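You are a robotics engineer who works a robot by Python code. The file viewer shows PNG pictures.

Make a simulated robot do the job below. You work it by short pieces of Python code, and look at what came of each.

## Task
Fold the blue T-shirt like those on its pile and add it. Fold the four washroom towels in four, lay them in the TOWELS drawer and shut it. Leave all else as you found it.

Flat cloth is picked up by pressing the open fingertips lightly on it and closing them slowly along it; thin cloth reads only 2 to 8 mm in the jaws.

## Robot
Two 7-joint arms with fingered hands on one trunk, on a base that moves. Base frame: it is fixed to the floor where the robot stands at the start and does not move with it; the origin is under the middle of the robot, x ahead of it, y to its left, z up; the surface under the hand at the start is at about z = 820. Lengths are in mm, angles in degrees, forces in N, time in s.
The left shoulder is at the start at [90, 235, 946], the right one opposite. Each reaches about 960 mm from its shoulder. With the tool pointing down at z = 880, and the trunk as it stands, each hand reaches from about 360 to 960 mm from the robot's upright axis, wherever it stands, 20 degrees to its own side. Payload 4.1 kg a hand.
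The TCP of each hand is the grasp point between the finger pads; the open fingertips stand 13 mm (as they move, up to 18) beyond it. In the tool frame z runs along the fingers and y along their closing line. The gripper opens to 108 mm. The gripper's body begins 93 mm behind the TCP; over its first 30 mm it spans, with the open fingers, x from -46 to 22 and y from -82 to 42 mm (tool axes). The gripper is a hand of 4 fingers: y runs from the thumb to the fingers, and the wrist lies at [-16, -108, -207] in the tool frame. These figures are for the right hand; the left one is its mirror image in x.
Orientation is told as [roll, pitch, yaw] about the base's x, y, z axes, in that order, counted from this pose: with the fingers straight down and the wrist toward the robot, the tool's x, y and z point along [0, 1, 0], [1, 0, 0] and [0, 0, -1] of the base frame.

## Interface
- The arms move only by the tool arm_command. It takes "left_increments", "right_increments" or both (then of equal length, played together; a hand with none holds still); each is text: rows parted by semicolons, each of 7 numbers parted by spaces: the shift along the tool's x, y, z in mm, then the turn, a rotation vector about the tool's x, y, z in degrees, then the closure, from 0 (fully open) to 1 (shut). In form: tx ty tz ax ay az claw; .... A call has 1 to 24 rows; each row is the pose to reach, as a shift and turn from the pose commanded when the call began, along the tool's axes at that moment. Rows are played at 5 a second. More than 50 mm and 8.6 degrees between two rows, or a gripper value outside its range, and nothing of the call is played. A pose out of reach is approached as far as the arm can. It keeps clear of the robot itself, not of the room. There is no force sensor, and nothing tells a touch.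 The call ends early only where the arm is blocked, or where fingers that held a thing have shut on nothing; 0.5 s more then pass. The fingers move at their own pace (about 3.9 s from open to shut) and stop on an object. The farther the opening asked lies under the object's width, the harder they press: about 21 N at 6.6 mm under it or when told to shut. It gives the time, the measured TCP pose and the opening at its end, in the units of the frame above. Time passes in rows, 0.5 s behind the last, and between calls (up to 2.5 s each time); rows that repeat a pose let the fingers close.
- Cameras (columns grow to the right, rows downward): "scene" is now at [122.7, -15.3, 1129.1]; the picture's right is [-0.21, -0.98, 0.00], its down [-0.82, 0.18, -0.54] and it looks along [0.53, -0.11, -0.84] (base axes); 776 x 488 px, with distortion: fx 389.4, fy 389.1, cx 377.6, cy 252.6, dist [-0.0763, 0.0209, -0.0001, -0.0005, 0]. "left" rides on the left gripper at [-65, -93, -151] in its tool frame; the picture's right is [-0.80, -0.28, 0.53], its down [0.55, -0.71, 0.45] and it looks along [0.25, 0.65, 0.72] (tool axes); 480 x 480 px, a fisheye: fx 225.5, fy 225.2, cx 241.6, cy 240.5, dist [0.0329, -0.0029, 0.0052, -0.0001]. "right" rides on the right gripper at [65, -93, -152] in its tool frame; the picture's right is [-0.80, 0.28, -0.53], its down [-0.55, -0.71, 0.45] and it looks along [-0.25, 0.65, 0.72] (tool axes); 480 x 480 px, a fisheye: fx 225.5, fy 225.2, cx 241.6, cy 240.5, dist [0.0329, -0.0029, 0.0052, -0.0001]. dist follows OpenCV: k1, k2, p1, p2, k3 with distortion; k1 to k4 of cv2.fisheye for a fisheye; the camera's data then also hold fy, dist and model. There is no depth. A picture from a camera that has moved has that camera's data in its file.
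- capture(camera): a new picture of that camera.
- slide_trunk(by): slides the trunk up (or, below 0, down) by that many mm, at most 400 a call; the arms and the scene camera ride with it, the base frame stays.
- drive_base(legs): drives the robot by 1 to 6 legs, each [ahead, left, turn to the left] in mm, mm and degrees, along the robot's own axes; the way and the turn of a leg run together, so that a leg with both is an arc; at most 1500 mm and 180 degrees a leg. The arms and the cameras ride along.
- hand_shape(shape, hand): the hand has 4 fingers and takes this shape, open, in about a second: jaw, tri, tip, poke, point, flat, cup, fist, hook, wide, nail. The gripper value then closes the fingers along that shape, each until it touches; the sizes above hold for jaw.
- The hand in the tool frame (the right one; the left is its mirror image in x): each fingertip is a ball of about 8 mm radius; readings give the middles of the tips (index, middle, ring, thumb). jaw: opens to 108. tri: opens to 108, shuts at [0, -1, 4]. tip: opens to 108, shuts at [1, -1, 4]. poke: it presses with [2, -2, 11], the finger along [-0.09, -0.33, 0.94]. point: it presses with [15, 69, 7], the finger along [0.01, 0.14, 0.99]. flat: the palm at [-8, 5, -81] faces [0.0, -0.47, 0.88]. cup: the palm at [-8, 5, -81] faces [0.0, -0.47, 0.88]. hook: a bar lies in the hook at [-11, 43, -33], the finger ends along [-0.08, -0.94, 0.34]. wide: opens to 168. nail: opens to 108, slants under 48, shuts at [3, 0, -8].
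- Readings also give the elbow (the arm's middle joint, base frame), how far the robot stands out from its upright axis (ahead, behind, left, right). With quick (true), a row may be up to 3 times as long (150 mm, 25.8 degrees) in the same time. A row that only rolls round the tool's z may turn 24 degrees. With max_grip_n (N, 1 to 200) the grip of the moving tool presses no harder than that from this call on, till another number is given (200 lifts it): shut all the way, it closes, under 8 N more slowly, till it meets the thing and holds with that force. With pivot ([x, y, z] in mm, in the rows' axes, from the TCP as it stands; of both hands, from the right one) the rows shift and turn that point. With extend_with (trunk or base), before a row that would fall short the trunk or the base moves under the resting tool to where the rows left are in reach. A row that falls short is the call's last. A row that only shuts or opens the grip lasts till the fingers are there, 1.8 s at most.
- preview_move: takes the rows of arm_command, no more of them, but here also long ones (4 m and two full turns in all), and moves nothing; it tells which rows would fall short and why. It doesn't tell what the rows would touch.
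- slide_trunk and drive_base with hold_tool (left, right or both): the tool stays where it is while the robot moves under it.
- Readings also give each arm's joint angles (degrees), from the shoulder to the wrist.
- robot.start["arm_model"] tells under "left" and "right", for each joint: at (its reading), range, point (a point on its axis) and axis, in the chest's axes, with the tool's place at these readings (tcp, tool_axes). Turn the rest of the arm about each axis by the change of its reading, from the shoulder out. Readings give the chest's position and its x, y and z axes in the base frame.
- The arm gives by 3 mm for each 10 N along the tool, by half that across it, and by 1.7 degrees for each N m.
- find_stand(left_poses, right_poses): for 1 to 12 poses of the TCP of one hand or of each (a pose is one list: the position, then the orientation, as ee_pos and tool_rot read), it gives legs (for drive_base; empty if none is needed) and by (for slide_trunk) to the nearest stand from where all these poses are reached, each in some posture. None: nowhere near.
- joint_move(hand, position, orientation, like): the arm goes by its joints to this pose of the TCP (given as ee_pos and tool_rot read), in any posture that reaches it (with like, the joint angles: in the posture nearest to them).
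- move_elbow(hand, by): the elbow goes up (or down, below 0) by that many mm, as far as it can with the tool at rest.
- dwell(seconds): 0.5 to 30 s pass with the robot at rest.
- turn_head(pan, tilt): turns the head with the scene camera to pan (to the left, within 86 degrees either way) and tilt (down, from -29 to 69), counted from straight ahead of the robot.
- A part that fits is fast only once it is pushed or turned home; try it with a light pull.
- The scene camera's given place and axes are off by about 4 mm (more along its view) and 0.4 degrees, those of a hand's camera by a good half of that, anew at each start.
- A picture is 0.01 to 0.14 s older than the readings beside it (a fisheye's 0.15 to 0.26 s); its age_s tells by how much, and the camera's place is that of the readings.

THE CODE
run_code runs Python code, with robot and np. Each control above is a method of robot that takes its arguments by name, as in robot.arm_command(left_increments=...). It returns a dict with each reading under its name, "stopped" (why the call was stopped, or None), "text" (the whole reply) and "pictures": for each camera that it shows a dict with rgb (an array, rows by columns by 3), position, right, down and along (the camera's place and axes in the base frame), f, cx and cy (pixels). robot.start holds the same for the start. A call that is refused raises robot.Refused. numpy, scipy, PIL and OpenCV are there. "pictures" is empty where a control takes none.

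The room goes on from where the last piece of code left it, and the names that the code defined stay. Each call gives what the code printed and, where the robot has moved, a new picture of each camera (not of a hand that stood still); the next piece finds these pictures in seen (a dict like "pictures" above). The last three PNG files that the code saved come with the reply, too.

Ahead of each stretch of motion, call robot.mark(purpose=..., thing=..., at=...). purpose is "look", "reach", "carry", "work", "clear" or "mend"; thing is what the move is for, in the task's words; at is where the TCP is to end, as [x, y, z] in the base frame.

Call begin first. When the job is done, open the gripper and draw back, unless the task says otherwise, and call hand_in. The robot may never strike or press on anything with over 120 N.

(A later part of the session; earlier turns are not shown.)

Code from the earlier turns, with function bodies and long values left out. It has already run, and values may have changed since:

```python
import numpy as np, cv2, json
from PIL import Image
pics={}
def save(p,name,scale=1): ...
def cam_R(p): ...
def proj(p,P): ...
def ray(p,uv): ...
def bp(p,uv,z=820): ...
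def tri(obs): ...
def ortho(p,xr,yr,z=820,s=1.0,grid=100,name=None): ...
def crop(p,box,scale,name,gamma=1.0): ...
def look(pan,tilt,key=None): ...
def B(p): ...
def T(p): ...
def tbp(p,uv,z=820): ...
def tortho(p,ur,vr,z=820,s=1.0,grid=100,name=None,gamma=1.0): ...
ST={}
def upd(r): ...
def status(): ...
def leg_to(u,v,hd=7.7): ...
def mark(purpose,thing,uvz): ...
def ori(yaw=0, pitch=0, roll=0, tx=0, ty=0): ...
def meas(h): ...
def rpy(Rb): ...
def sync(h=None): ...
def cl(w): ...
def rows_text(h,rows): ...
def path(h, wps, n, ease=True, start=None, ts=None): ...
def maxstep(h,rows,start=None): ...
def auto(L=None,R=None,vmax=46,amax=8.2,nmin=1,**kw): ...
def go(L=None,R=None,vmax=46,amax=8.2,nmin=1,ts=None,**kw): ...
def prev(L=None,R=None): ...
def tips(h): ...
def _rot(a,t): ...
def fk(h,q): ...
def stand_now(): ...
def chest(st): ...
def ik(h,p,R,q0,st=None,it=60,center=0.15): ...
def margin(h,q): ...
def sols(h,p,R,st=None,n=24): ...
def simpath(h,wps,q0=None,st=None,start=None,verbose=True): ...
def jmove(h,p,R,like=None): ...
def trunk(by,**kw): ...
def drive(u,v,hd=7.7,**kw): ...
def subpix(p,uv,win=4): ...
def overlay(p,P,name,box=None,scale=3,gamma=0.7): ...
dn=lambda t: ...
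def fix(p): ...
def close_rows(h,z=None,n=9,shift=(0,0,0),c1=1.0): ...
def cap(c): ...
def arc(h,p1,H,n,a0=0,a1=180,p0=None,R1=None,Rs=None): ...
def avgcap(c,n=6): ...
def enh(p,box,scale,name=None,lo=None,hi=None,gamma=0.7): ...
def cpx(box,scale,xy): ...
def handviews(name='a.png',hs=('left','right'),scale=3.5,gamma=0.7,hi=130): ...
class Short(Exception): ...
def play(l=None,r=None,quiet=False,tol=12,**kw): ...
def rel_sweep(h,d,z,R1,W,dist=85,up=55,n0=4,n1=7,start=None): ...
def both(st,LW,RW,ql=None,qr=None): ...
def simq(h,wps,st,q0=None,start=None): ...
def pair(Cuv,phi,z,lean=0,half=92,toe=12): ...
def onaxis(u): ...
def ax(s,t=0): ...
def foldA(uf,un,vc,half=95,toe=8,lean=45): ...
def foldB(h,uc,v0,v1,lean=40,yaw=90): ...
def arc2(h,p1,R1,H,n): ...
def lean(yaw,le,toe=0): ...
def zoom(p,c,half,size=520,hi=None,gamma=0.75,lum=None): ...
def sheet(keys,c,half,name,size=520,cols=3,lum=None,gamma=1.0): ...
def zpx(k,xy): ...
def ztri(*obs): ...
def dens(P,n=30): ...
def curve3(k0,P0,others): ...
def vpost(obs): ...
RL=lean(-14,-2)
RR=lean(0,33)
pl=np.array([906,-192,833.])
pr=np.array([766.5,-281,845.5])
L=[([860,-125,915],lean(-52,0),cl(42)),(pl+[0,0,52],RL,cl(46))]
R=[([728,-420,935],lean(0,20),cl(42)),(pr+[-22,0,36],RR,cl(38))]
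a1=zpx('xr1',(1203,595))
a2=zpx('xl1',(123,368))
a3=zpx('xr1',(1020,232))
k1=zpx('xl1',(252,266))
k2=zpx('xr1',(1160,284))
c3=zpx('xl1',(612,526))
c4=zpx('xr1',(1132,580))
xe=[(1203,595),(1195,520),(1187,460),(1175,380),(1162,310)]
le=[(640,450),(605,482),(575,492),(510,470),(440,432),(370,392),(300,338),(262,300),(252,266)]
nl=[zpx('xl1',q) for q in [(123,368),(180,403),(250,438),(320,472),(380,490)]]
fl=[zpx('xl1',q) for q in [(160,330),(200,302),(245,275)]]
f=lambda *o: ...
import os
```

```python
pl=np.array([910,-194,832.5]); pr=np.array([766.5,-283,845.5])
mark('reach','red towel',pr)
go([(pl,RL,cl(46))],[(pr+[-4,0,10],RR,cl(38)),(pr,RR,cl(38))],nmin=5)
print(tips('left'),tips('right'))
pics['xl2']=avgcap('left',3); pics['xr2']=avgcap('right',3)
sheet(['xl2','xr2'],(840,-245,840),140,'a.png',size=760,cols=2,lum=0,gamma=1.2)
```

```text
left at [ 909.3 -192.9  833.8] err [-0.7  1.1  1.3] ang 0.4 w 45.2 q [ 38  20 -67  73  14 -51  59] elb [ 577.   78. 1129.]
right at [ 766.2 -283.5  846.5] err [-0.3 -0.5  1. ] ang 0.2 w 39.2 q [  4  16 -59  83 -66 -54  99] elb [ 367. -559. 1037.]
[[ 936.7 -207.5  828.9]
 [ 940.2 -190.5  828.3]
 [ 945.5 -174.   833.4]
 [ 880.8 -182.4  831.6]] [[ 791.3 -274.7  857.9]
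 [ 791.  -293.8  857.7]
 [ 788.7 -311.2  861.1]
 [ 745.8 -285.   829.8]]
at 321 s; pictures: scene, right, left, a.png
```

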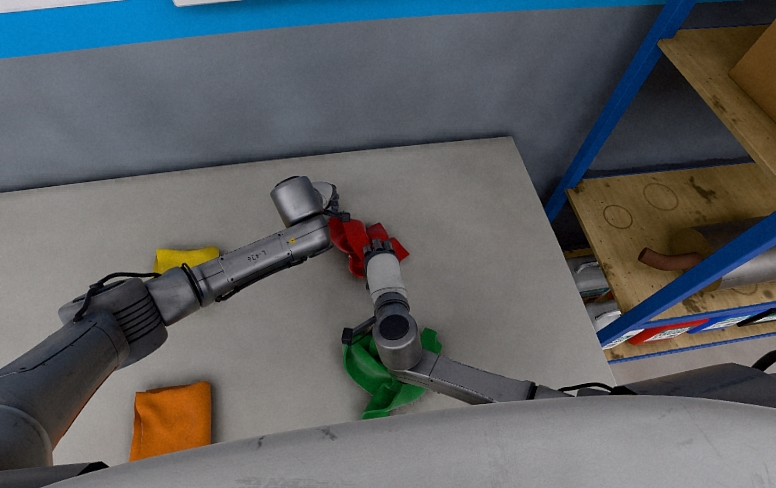

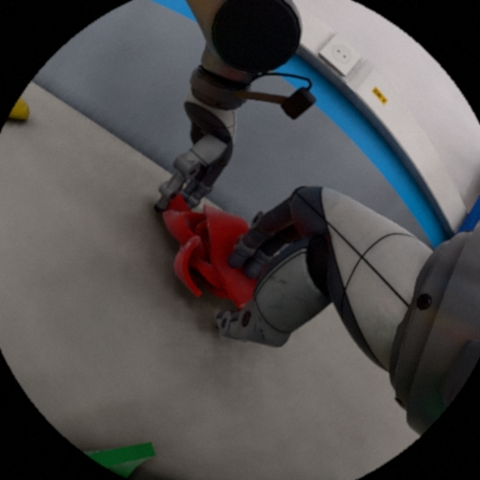

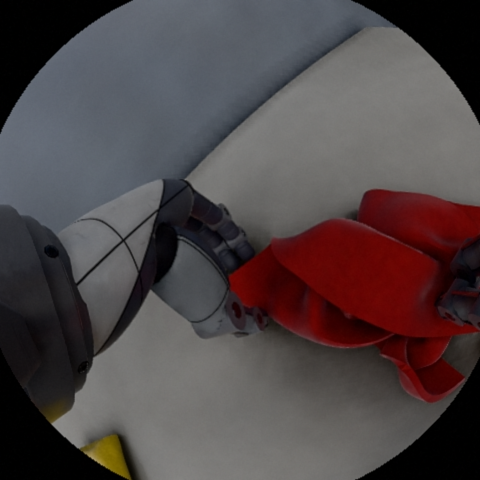

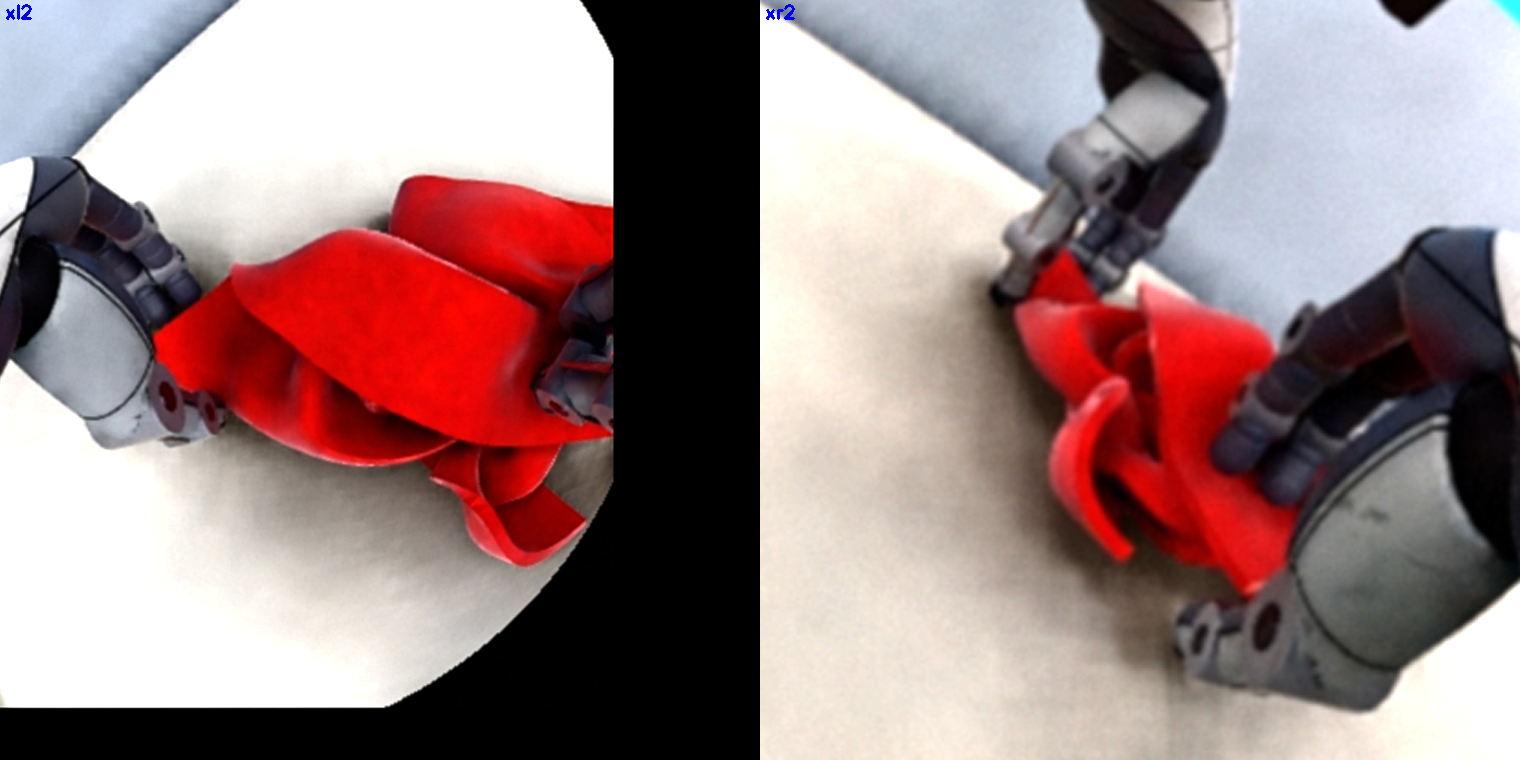

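```python
mark('work','red towel',[776,-283,844])
l=close_rows('left',832,13,(-3,-3,0)); r=close_rows('right',None,13,(9.5,-1,-1.5))
play(l,r)
print(ST['left_fingertips'],ST['right_fingertips'])
pics['xl2']=avgcap('left',3); pics['xr2']=avgcap('right',3)
sheet(['xl2','xr2'],(840,-245,840),140,'a.png',size=760,cols=2,lum=0,gamma=1.2)
```

```text
left at [ 906.7 -196.   833.5] err [-0.3  1.   1.5] ang 0.4 w 6.4 q [ 38  20 -67  74  13 -51  59] elb [ 576.   78. 1127.]
right at [ 776.4 -283.7  844.7] err [0.4 0.3 0.7] ang 0.1 w 5.2 q [  5  16 -58  82 -66 -53  99] elb [ 375. -557. 1037.]
[[-9.3, 11.6, 4.8], [9.5, 10.5, 2.7], [27.5, 6.5, 0.2], [-2.4, -3.1, -0.1]] [[6.6, 9.9, 4.1], [-9.9, 9.0, 2.3], [-27.3, 5.9, 1.7], [2.2, -5.5, 1.1]]
at 326 s; pictures: scene, right, left, a.png
```

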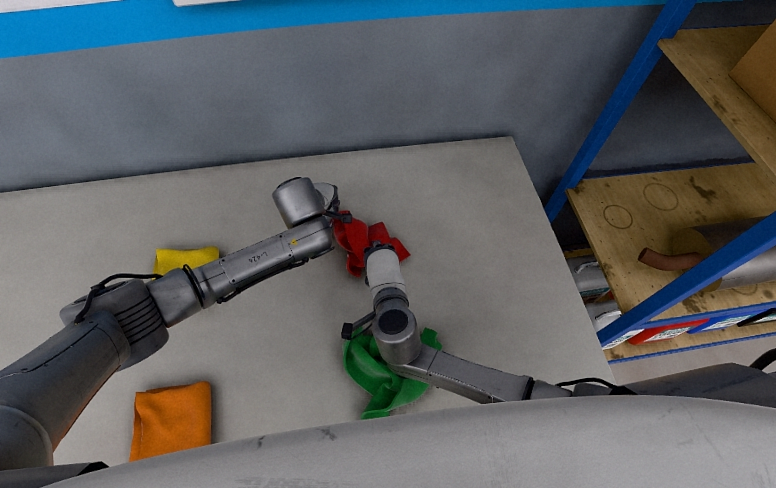

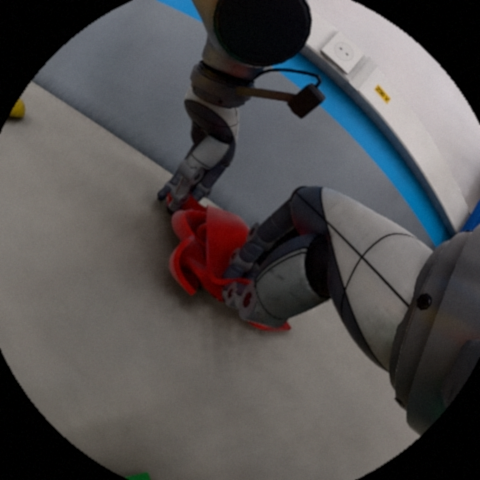

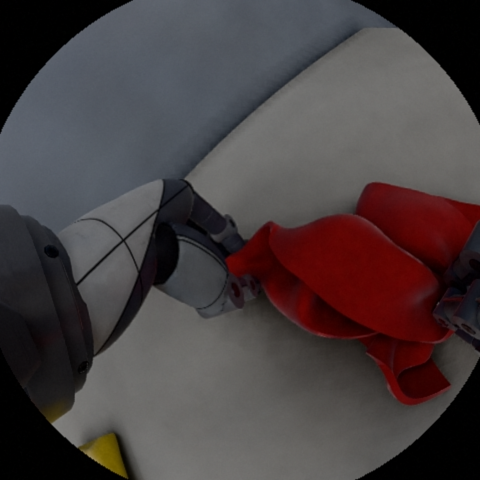

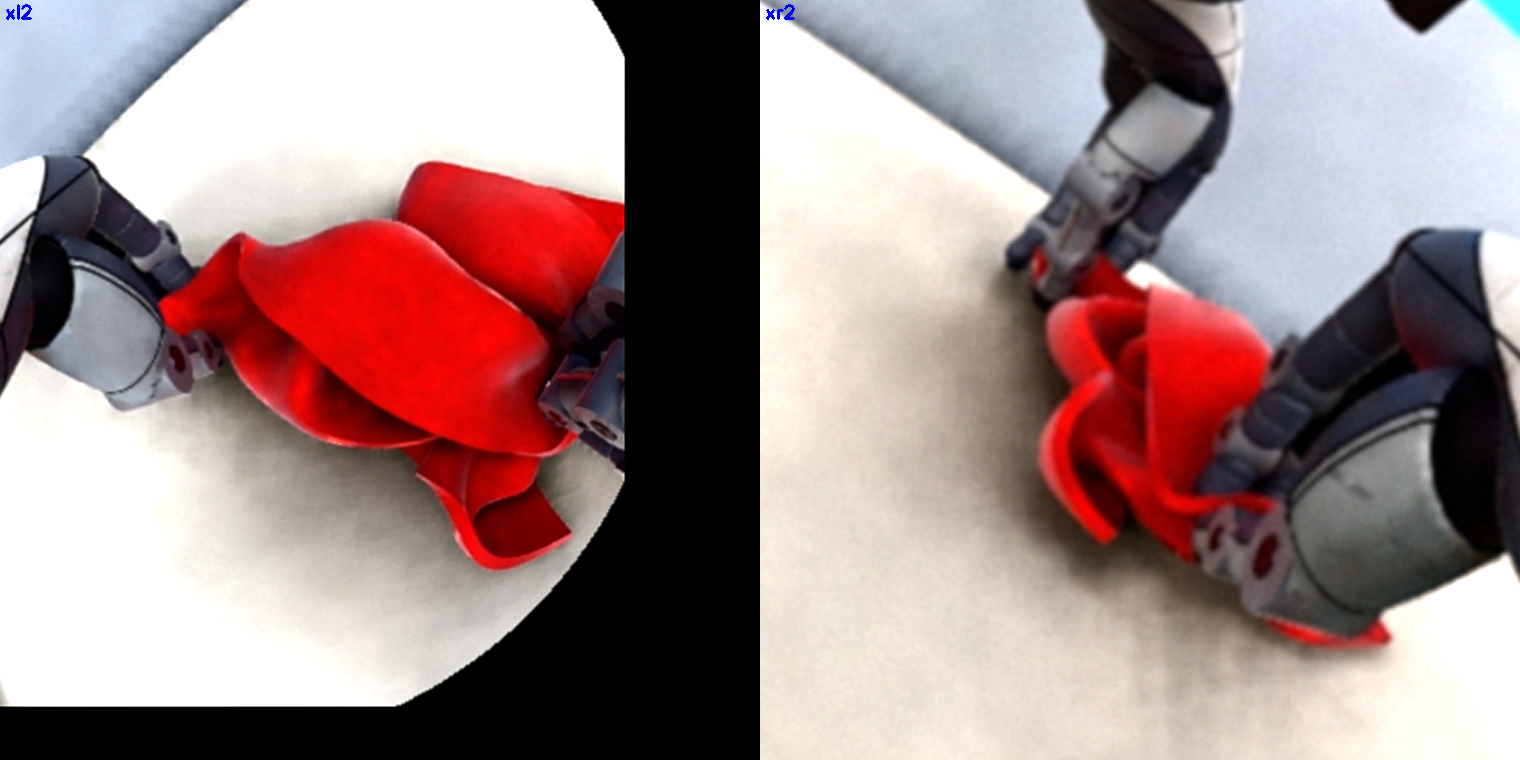

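```python
L=[([912,-178,900],lean(-10,3)),([935,-155,1030],lean(-3,8)),([955,-153,1128],lean(-2,12))]
R=[([800,-325,912],lean(0,28)),([895,-366,1035],lean(2,17)),([955,-373,1128],lean(2,12))]
s=simq('left',L,stand_now()),simq('right',R,stand_now()); print(s); assert max(s[0][0],s[1][0])<3
mark('work','red towel',[955,-373,1128])
l,r=auto(L,R,vmax=30,ts=[0.27,0.68,1.0]); print(len(l),[round(np.linalg.norm(a[0]-b[0])) for a,b in zip(l,r)])
play(l,r)
p=avgcap('scene',3); pics['x3']=p; enh(p,(230,100,520,330),4,name='a.png',hi=200);
```

```text
((0, 33), (0, 32))
16 [161, 167, 174, 181, 187, 193, 199, 204, 210, 214, 215, 217, 218, 219, 220, 220]
left at [ 955.  -151.7 1128.5] err [-0.   1.3  0.5] ang 0.1 w 0.4 q [ 47  32 -53 107  14 -82  66] elb [ 623.  141. 1208.]
right at [ 955.4 -372.9 1128.5] err [0.4 0.1 0.5] ang 0.2 w 3.2 q [ 39  30 -40 108  11 -83  53] elb [ 591. -618. 1165.]
at 332 s; pictures: scene, right, left, a.png
```

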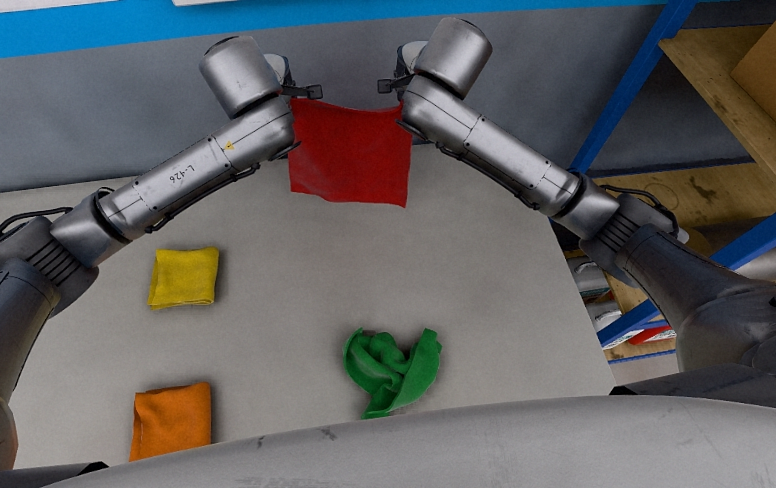

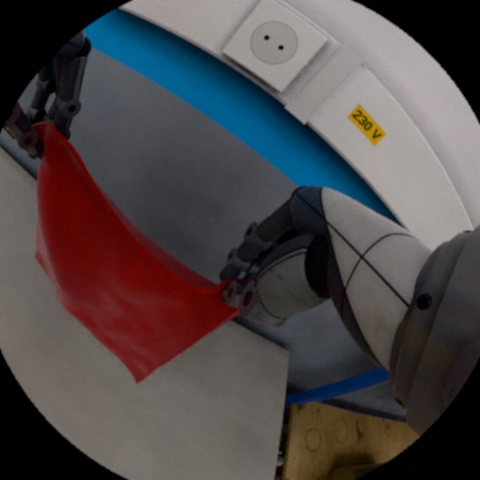

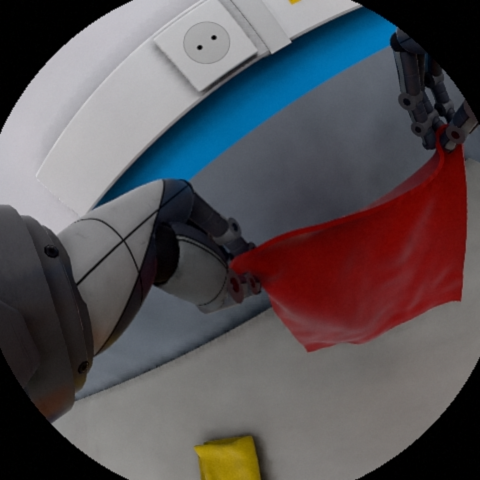

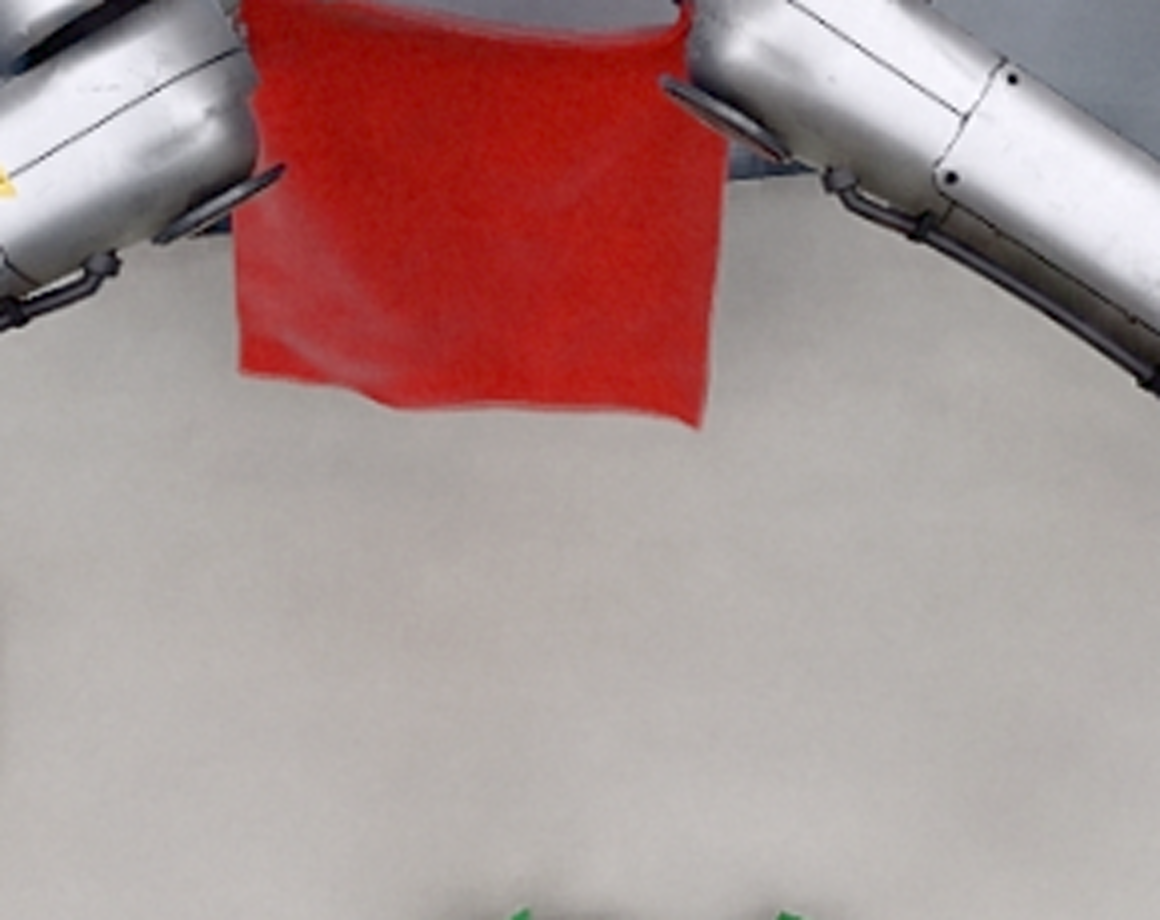

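```python
pics['xl3']=avgcap('left',4); pics['xr3']=avgcap('right',4)
Image.fromarray(np.hstack([enh(pics['xl3'],(200,100,480,400),2.7,hi=170),enh(pics['xr3'],(0,100,280,400),2.7,hi=170)])).save('a.png')
f=lambda *o:(lambda X:(T(X[0]).round(1),X[1]))(tri([(pics[k],uv) for k,uv in o]))
print('BL',f(('x3',(290,193)),('xl3',(308,351)),('xr3',(36,256))))
print('BR',f(('x3',(405,207)),('xl3',(461,300)),('xr3',(138,382))))
print(ST['left_fingertips'],ST['right_fingertips'])
```

```text
BL (array([ 976.4, -112.4,  876.1]), array([3.3, 4.4, 2.3]))
BR (array([ 898.7, -372.6,  878.5]), array([0.9, 1.6, 0.9]))
[[-8.8, 11.9, 4.6], [8.8, 8.3, 3.7], [27.1, 4.4, 0.0], [-1.3, -2.5, 1.4]] [[10.5, 8.9, 3.8], [-9.6, 7.9, 3.7], [-27.4, 4.7, 1.3], [2.5, -4.0, 1.0]]
at 332 s; pictures: a.png
```

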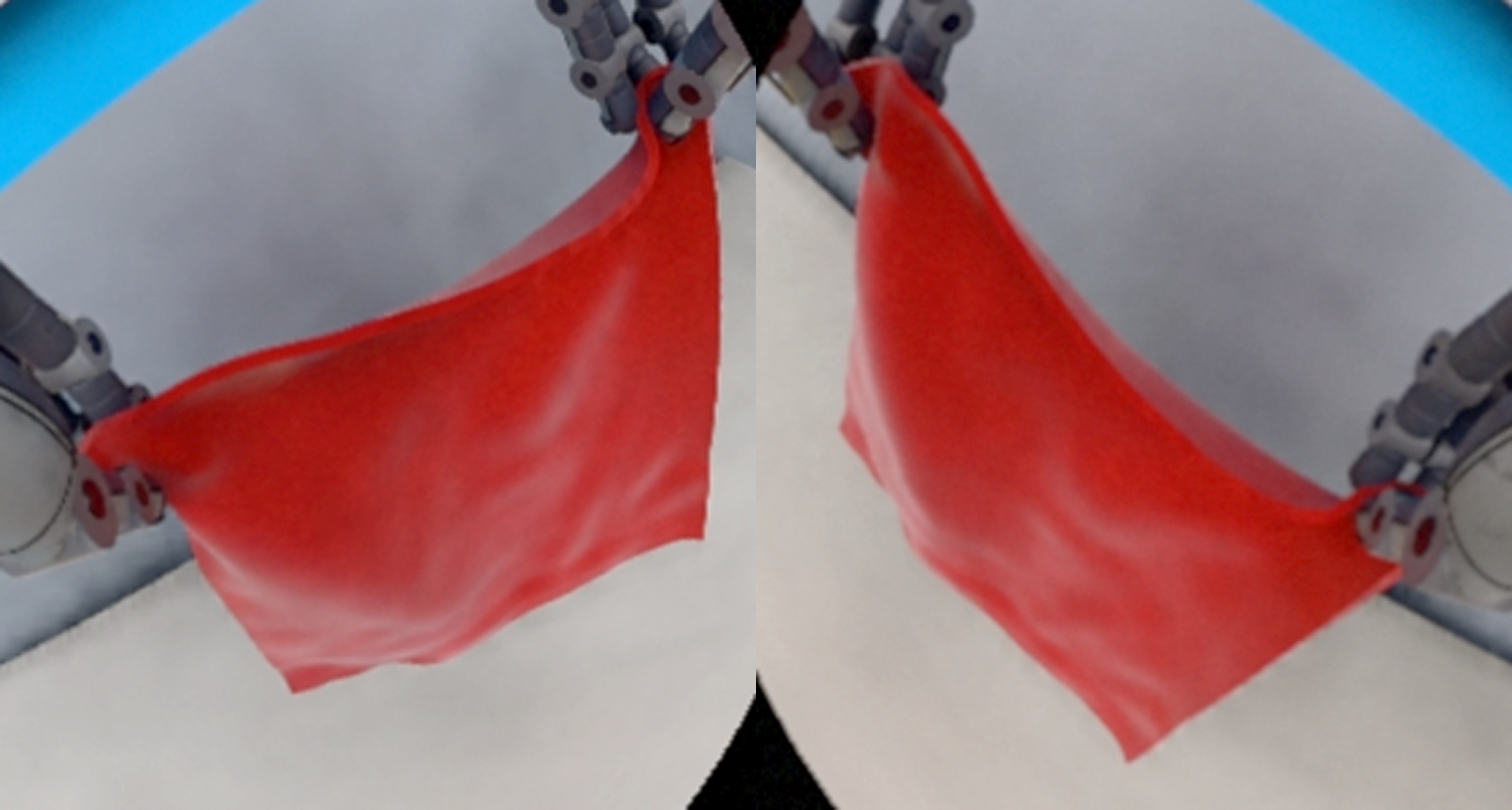

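```python
L=[([1030,-143,1092],lean(-2,14)),([935,-142,1005],lean(-2,22)),([828,-142,908],lean(-2,30)),([748,-142,852],lean(-2,34))]
R=[([1040,-380,1092],lean(2,14)),([940,-381,1005],lean(2,22)),([828,-381,908],lean(2,30)),([745,-381,852],lean(2,34))]
s=simq('left',L,stand_now()),simq('right',R,stand_now()); print(s); assert max(s[0][0],s[1][0])<3
mark('work','red towel',[745,-381,852])
l,r=auto(L,R,vmax=30); print(len(l))
play(l,r)
p=avgcap('scene',3); pics['x4']=p; tortho(p,(600,1100),(-500,-20),z=824,s=1.8,grid=50,name='b.png',gamma=0.8)
Image.fromarray(np.hstack([enh(avgcap('left',3),(200,100,480,400),2.7,hi=170),enh(avgcap('right',3),(0,100,280,400),2.7,hi=170)])).save('a.png')
```

```text
((0, 46), (0, 45))
21
left at [ 747.2 -141.7  852.3] err [-0.8  0.3  0.3] ang 0.3 w 0.0 q [  7  28 -67  90 -63 -56 106] elb [ 379.  156. 1063.]
right at [ 744.9 -380.4  852. ] err [-0.1  0.6  0. ] ang 0.3 w 3.2 q [ -8  22 -43  91 -74 -36  99] elb [ 288. -604. 1048.]
at 337 s; pictures: scene, right, left, b.png, a.png
```

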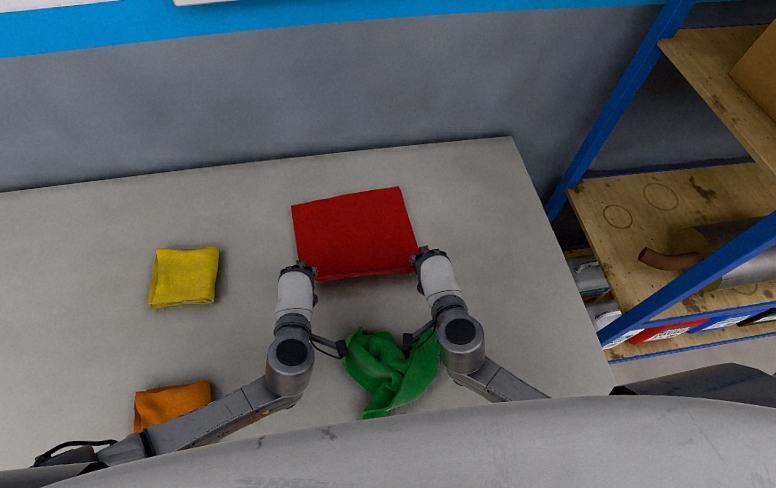

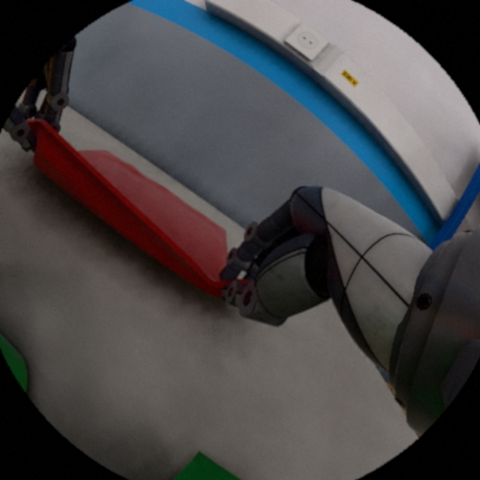

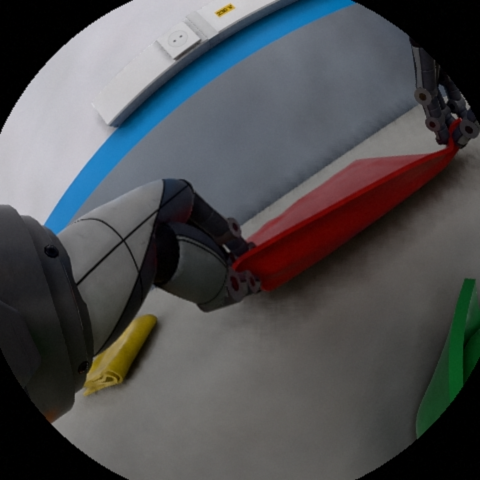

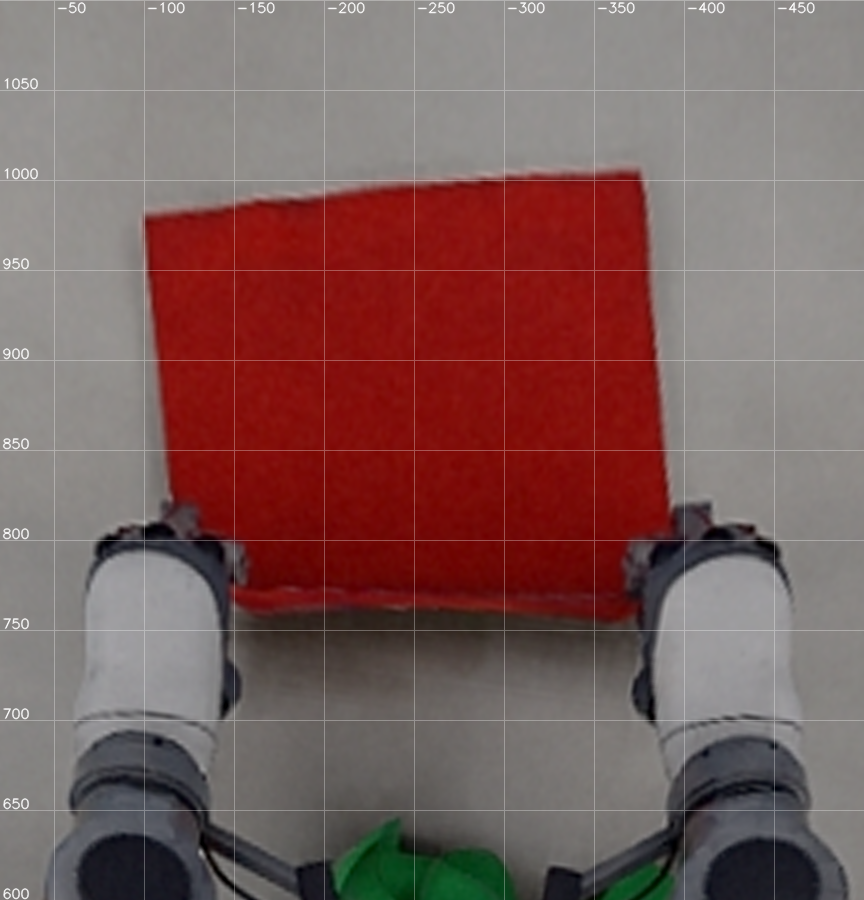

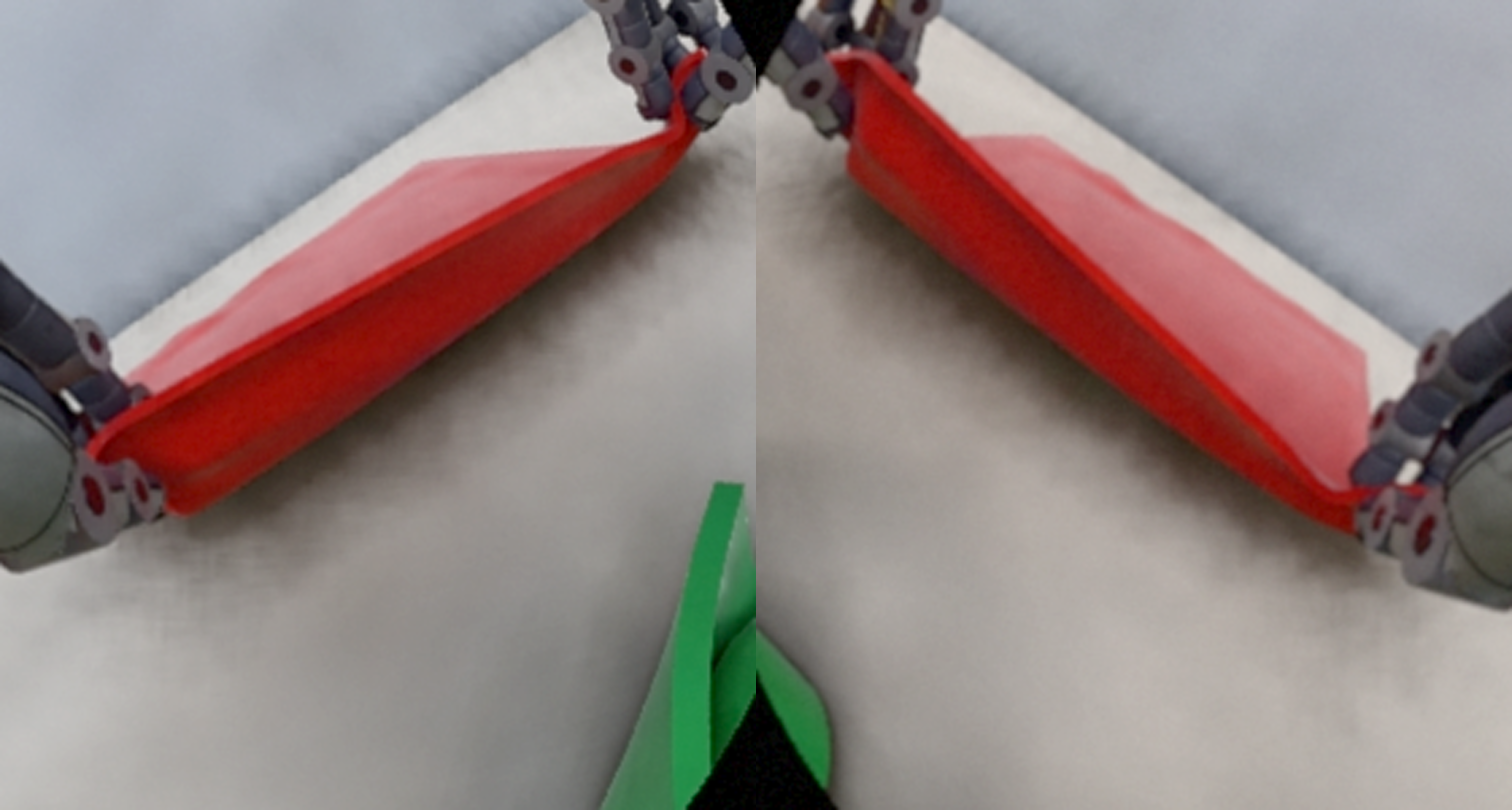

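```python
mark('work','red towel',[680,-381,892])
l=rel_sweep('left',(-1,0,0),843,lean(-2,4),cl(32),dist=55,up=48,n0=5,n1=6)
r=rel_sweep('right',(-1,0,0),843,lean(2,4),cl(32),dist=50,up=48,n0=5,n1=6)
play(l,r)
p=avgcap('scene',4); pics['x5']=p; tortho(p,(600,1100),(-500,-20),z=824,s=1.8,grid=50,name='b.png',gamma=0.8)
pics['xl5']=avgcap('left',4); pics['xr5']=avgcap('right',4)
Image.fromarray(np.hstack([enh(pics['xl5'],(200,100,480,400),2.7,hi=170),enh(pics['xr5'],(0,100,280,400),2.7,hi=170)])).save('a.png')
```

```text
left at [ 677.9 -140.2  890.6] err [-0.1  1.8 -0.4] ang 0.1 w 34.0 q [  9  32 -67 117 -19 -78  74] elb [ 394.  176. 1075.]
right at [ 680.6 -381.1  891.1] err [ 0.6 -0.1  0.1] ang 0.2 w 32.4 q [ -3  28 -51 119 -19 -70  58] elb [ 318. -636. 1059.]
at 340 s; pictures: scene, right, left, b.png, a.png
```

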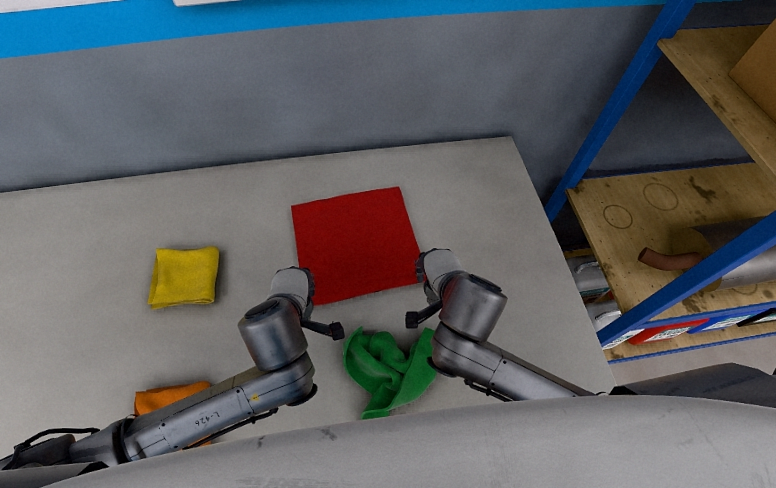

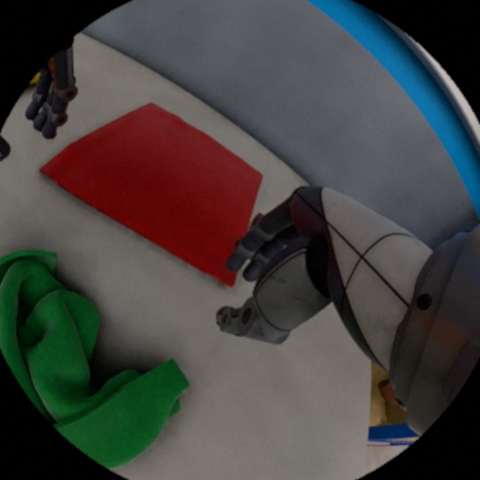

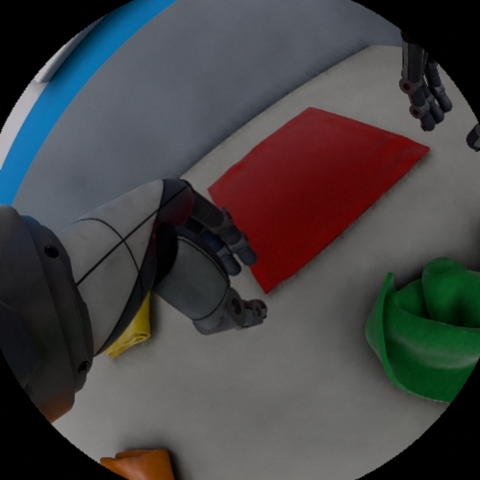

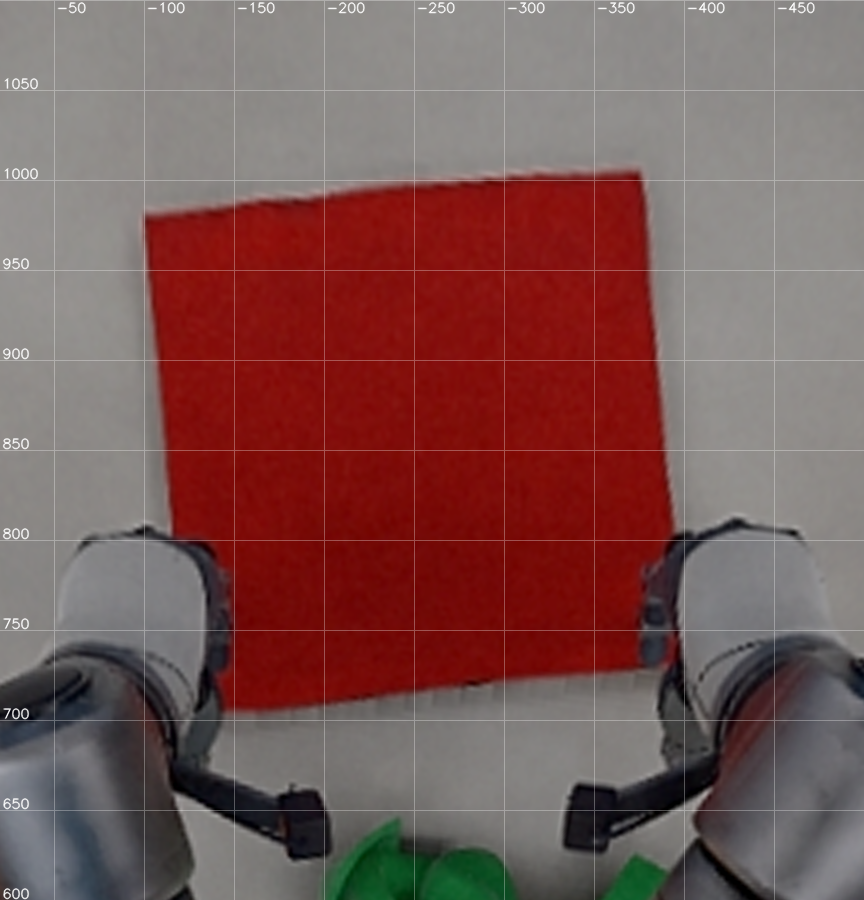

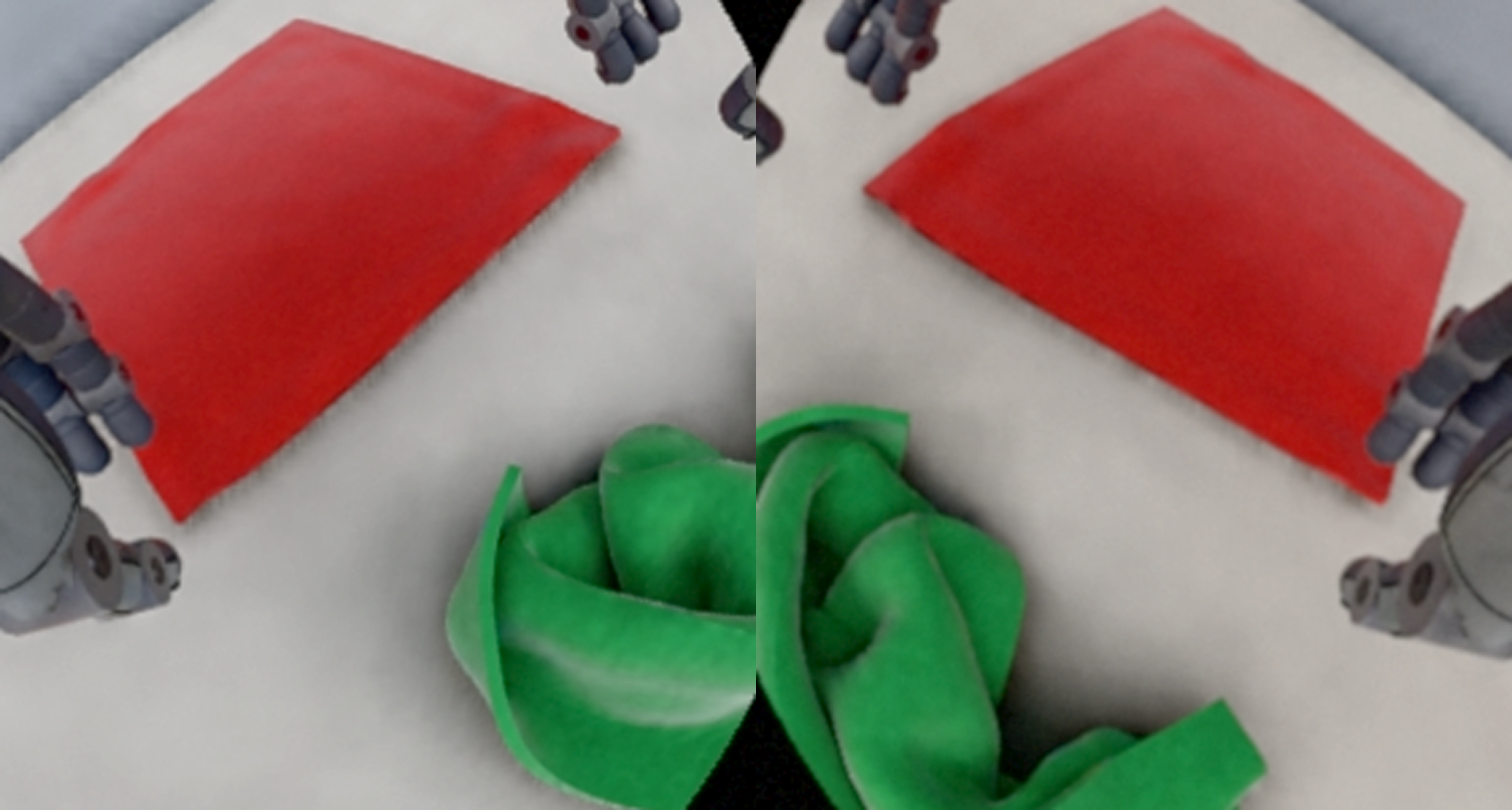

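```python
RL=ori(1,2); RR=ori(8,2); W=cl(45)
pl=np.array([962,-146,833.]); pr=np.array([980,-336,833.])
L=[(pl+[-70,2,62],ori(0,0),W),(pl+[0,0,20],RL,W),(pl,RL,W)]
R=[(pr+[-70,-10,62],ori(6,0),W),(pr+[0,0,20],RR,W),(pr,RR,W)]
s=[simq('left',[w[:2] for w in L],stand_now()),simq('right',[w[:2] for w in R],stand_now())]; print(s)
assert max(s[0][0],s[1][0])<3
mark('reach','red towel',pr)
go(L,R,vmax=44)
print(tips('left'),tips('right'))
handviews('a.png',hi=200,scale=2.5); pics['x6']=avgcap('scene',4)
```

```text
[(0, 36), (0, 31)]
left at [ 962.3 -144.4  833.9] err [0.3 1.6 0.9] ang 0.2 w 45.2 q [ 39  16 -58  62  11 -53  63] elb [ 583.   53. 1129.]
right at [ 980.6 -336.1  834.3] err [ 0.6 -0.1  1.3] ang 0.1 w 44.8 q [ 37  13 -46  58  13 -48  42] elb [ 581. -510. 1121.]
[[ 992.8 -151.8  828.6]
 [ 992.3 -134.1  828.8]
 [ 991.9 -116.5  832.6]
 [ 932.7 -143.1  832. ]] [[1009.4 -322.8  829.5]
 [1011.  -342.3  828.8]
 [1013.9 -360.6  833.7]
 [ 950.7 -343.7  832. ]]
at 342 s; pictures: scene, right, left, a.png
```

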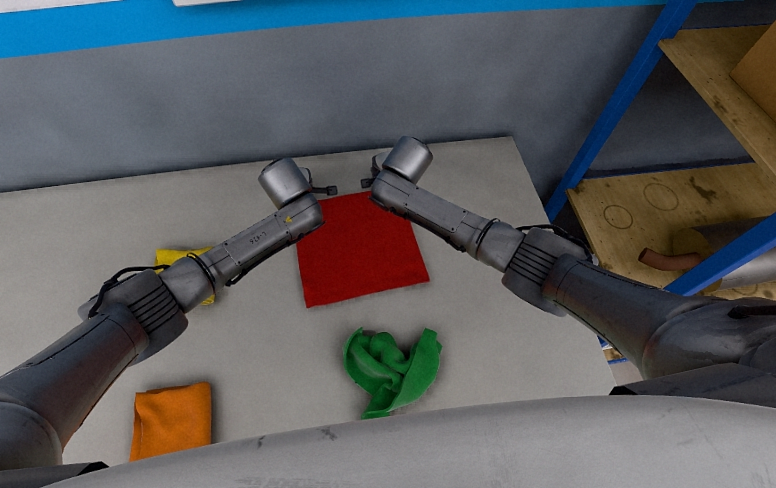

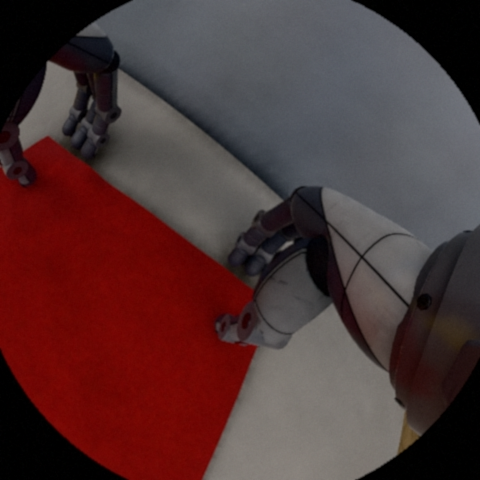

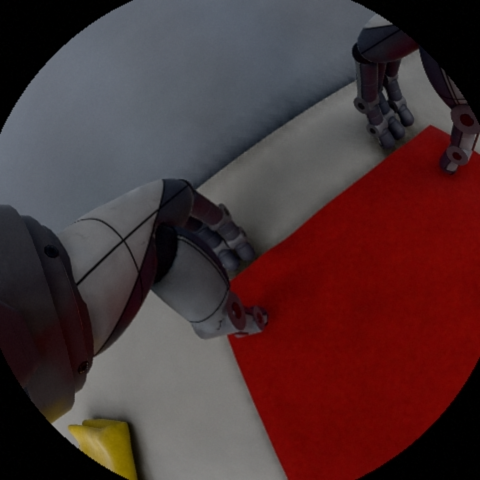

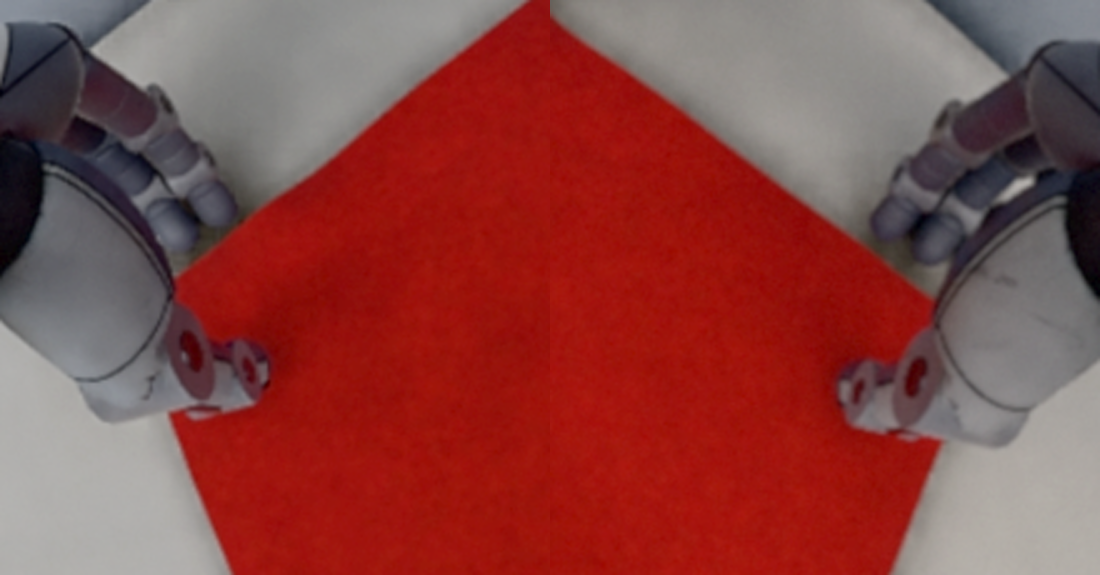

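```python
mark('work','red towel',[962,-338,832])
l=close_rows('left',831.5,13,(-16,-1,0)); r=close_rows('right',831.5,13,(-18,-2,0))
play(l,r)
print(ST['left_fingertips'],ST['right_fingertips'])
handviews('a.png',hi=200,scale=2.5)
p=avgcap('scene',3); tortho(p,(650,1100),(-480,-40),z=824,s=1.8,grid=50,name='b.png')
```

```text
left at [ 946.5 -146.2  833.1] err [0.5 0.8 1.6] ang 0.3 w 10.0 q [ 37  18 -59  66   9 -55  65] elb [ 575.   65. 1124.]
right at [ 963.4 -337.8  834.2] err [1.4 0.2 2.7] ang 0.2 w 8.4 q [ 35  14 -47  63  12 -50  44] elb [ 568. -526. 1113.]
[[-7.8, 12.6, 4.1], [9.4, 12.4, 4.0], [27.3, 8.4, -0.3], [-2.2, -4.4, 0.7]] [[8.7, 12.6, 3.6], [-10.0, 11.4, 4.0], [-27.8, 7.3, -1.0], [2.5, -4.2, 0.4]]
at 345 s; pictures: scene, right, left, a.png, b.png
```

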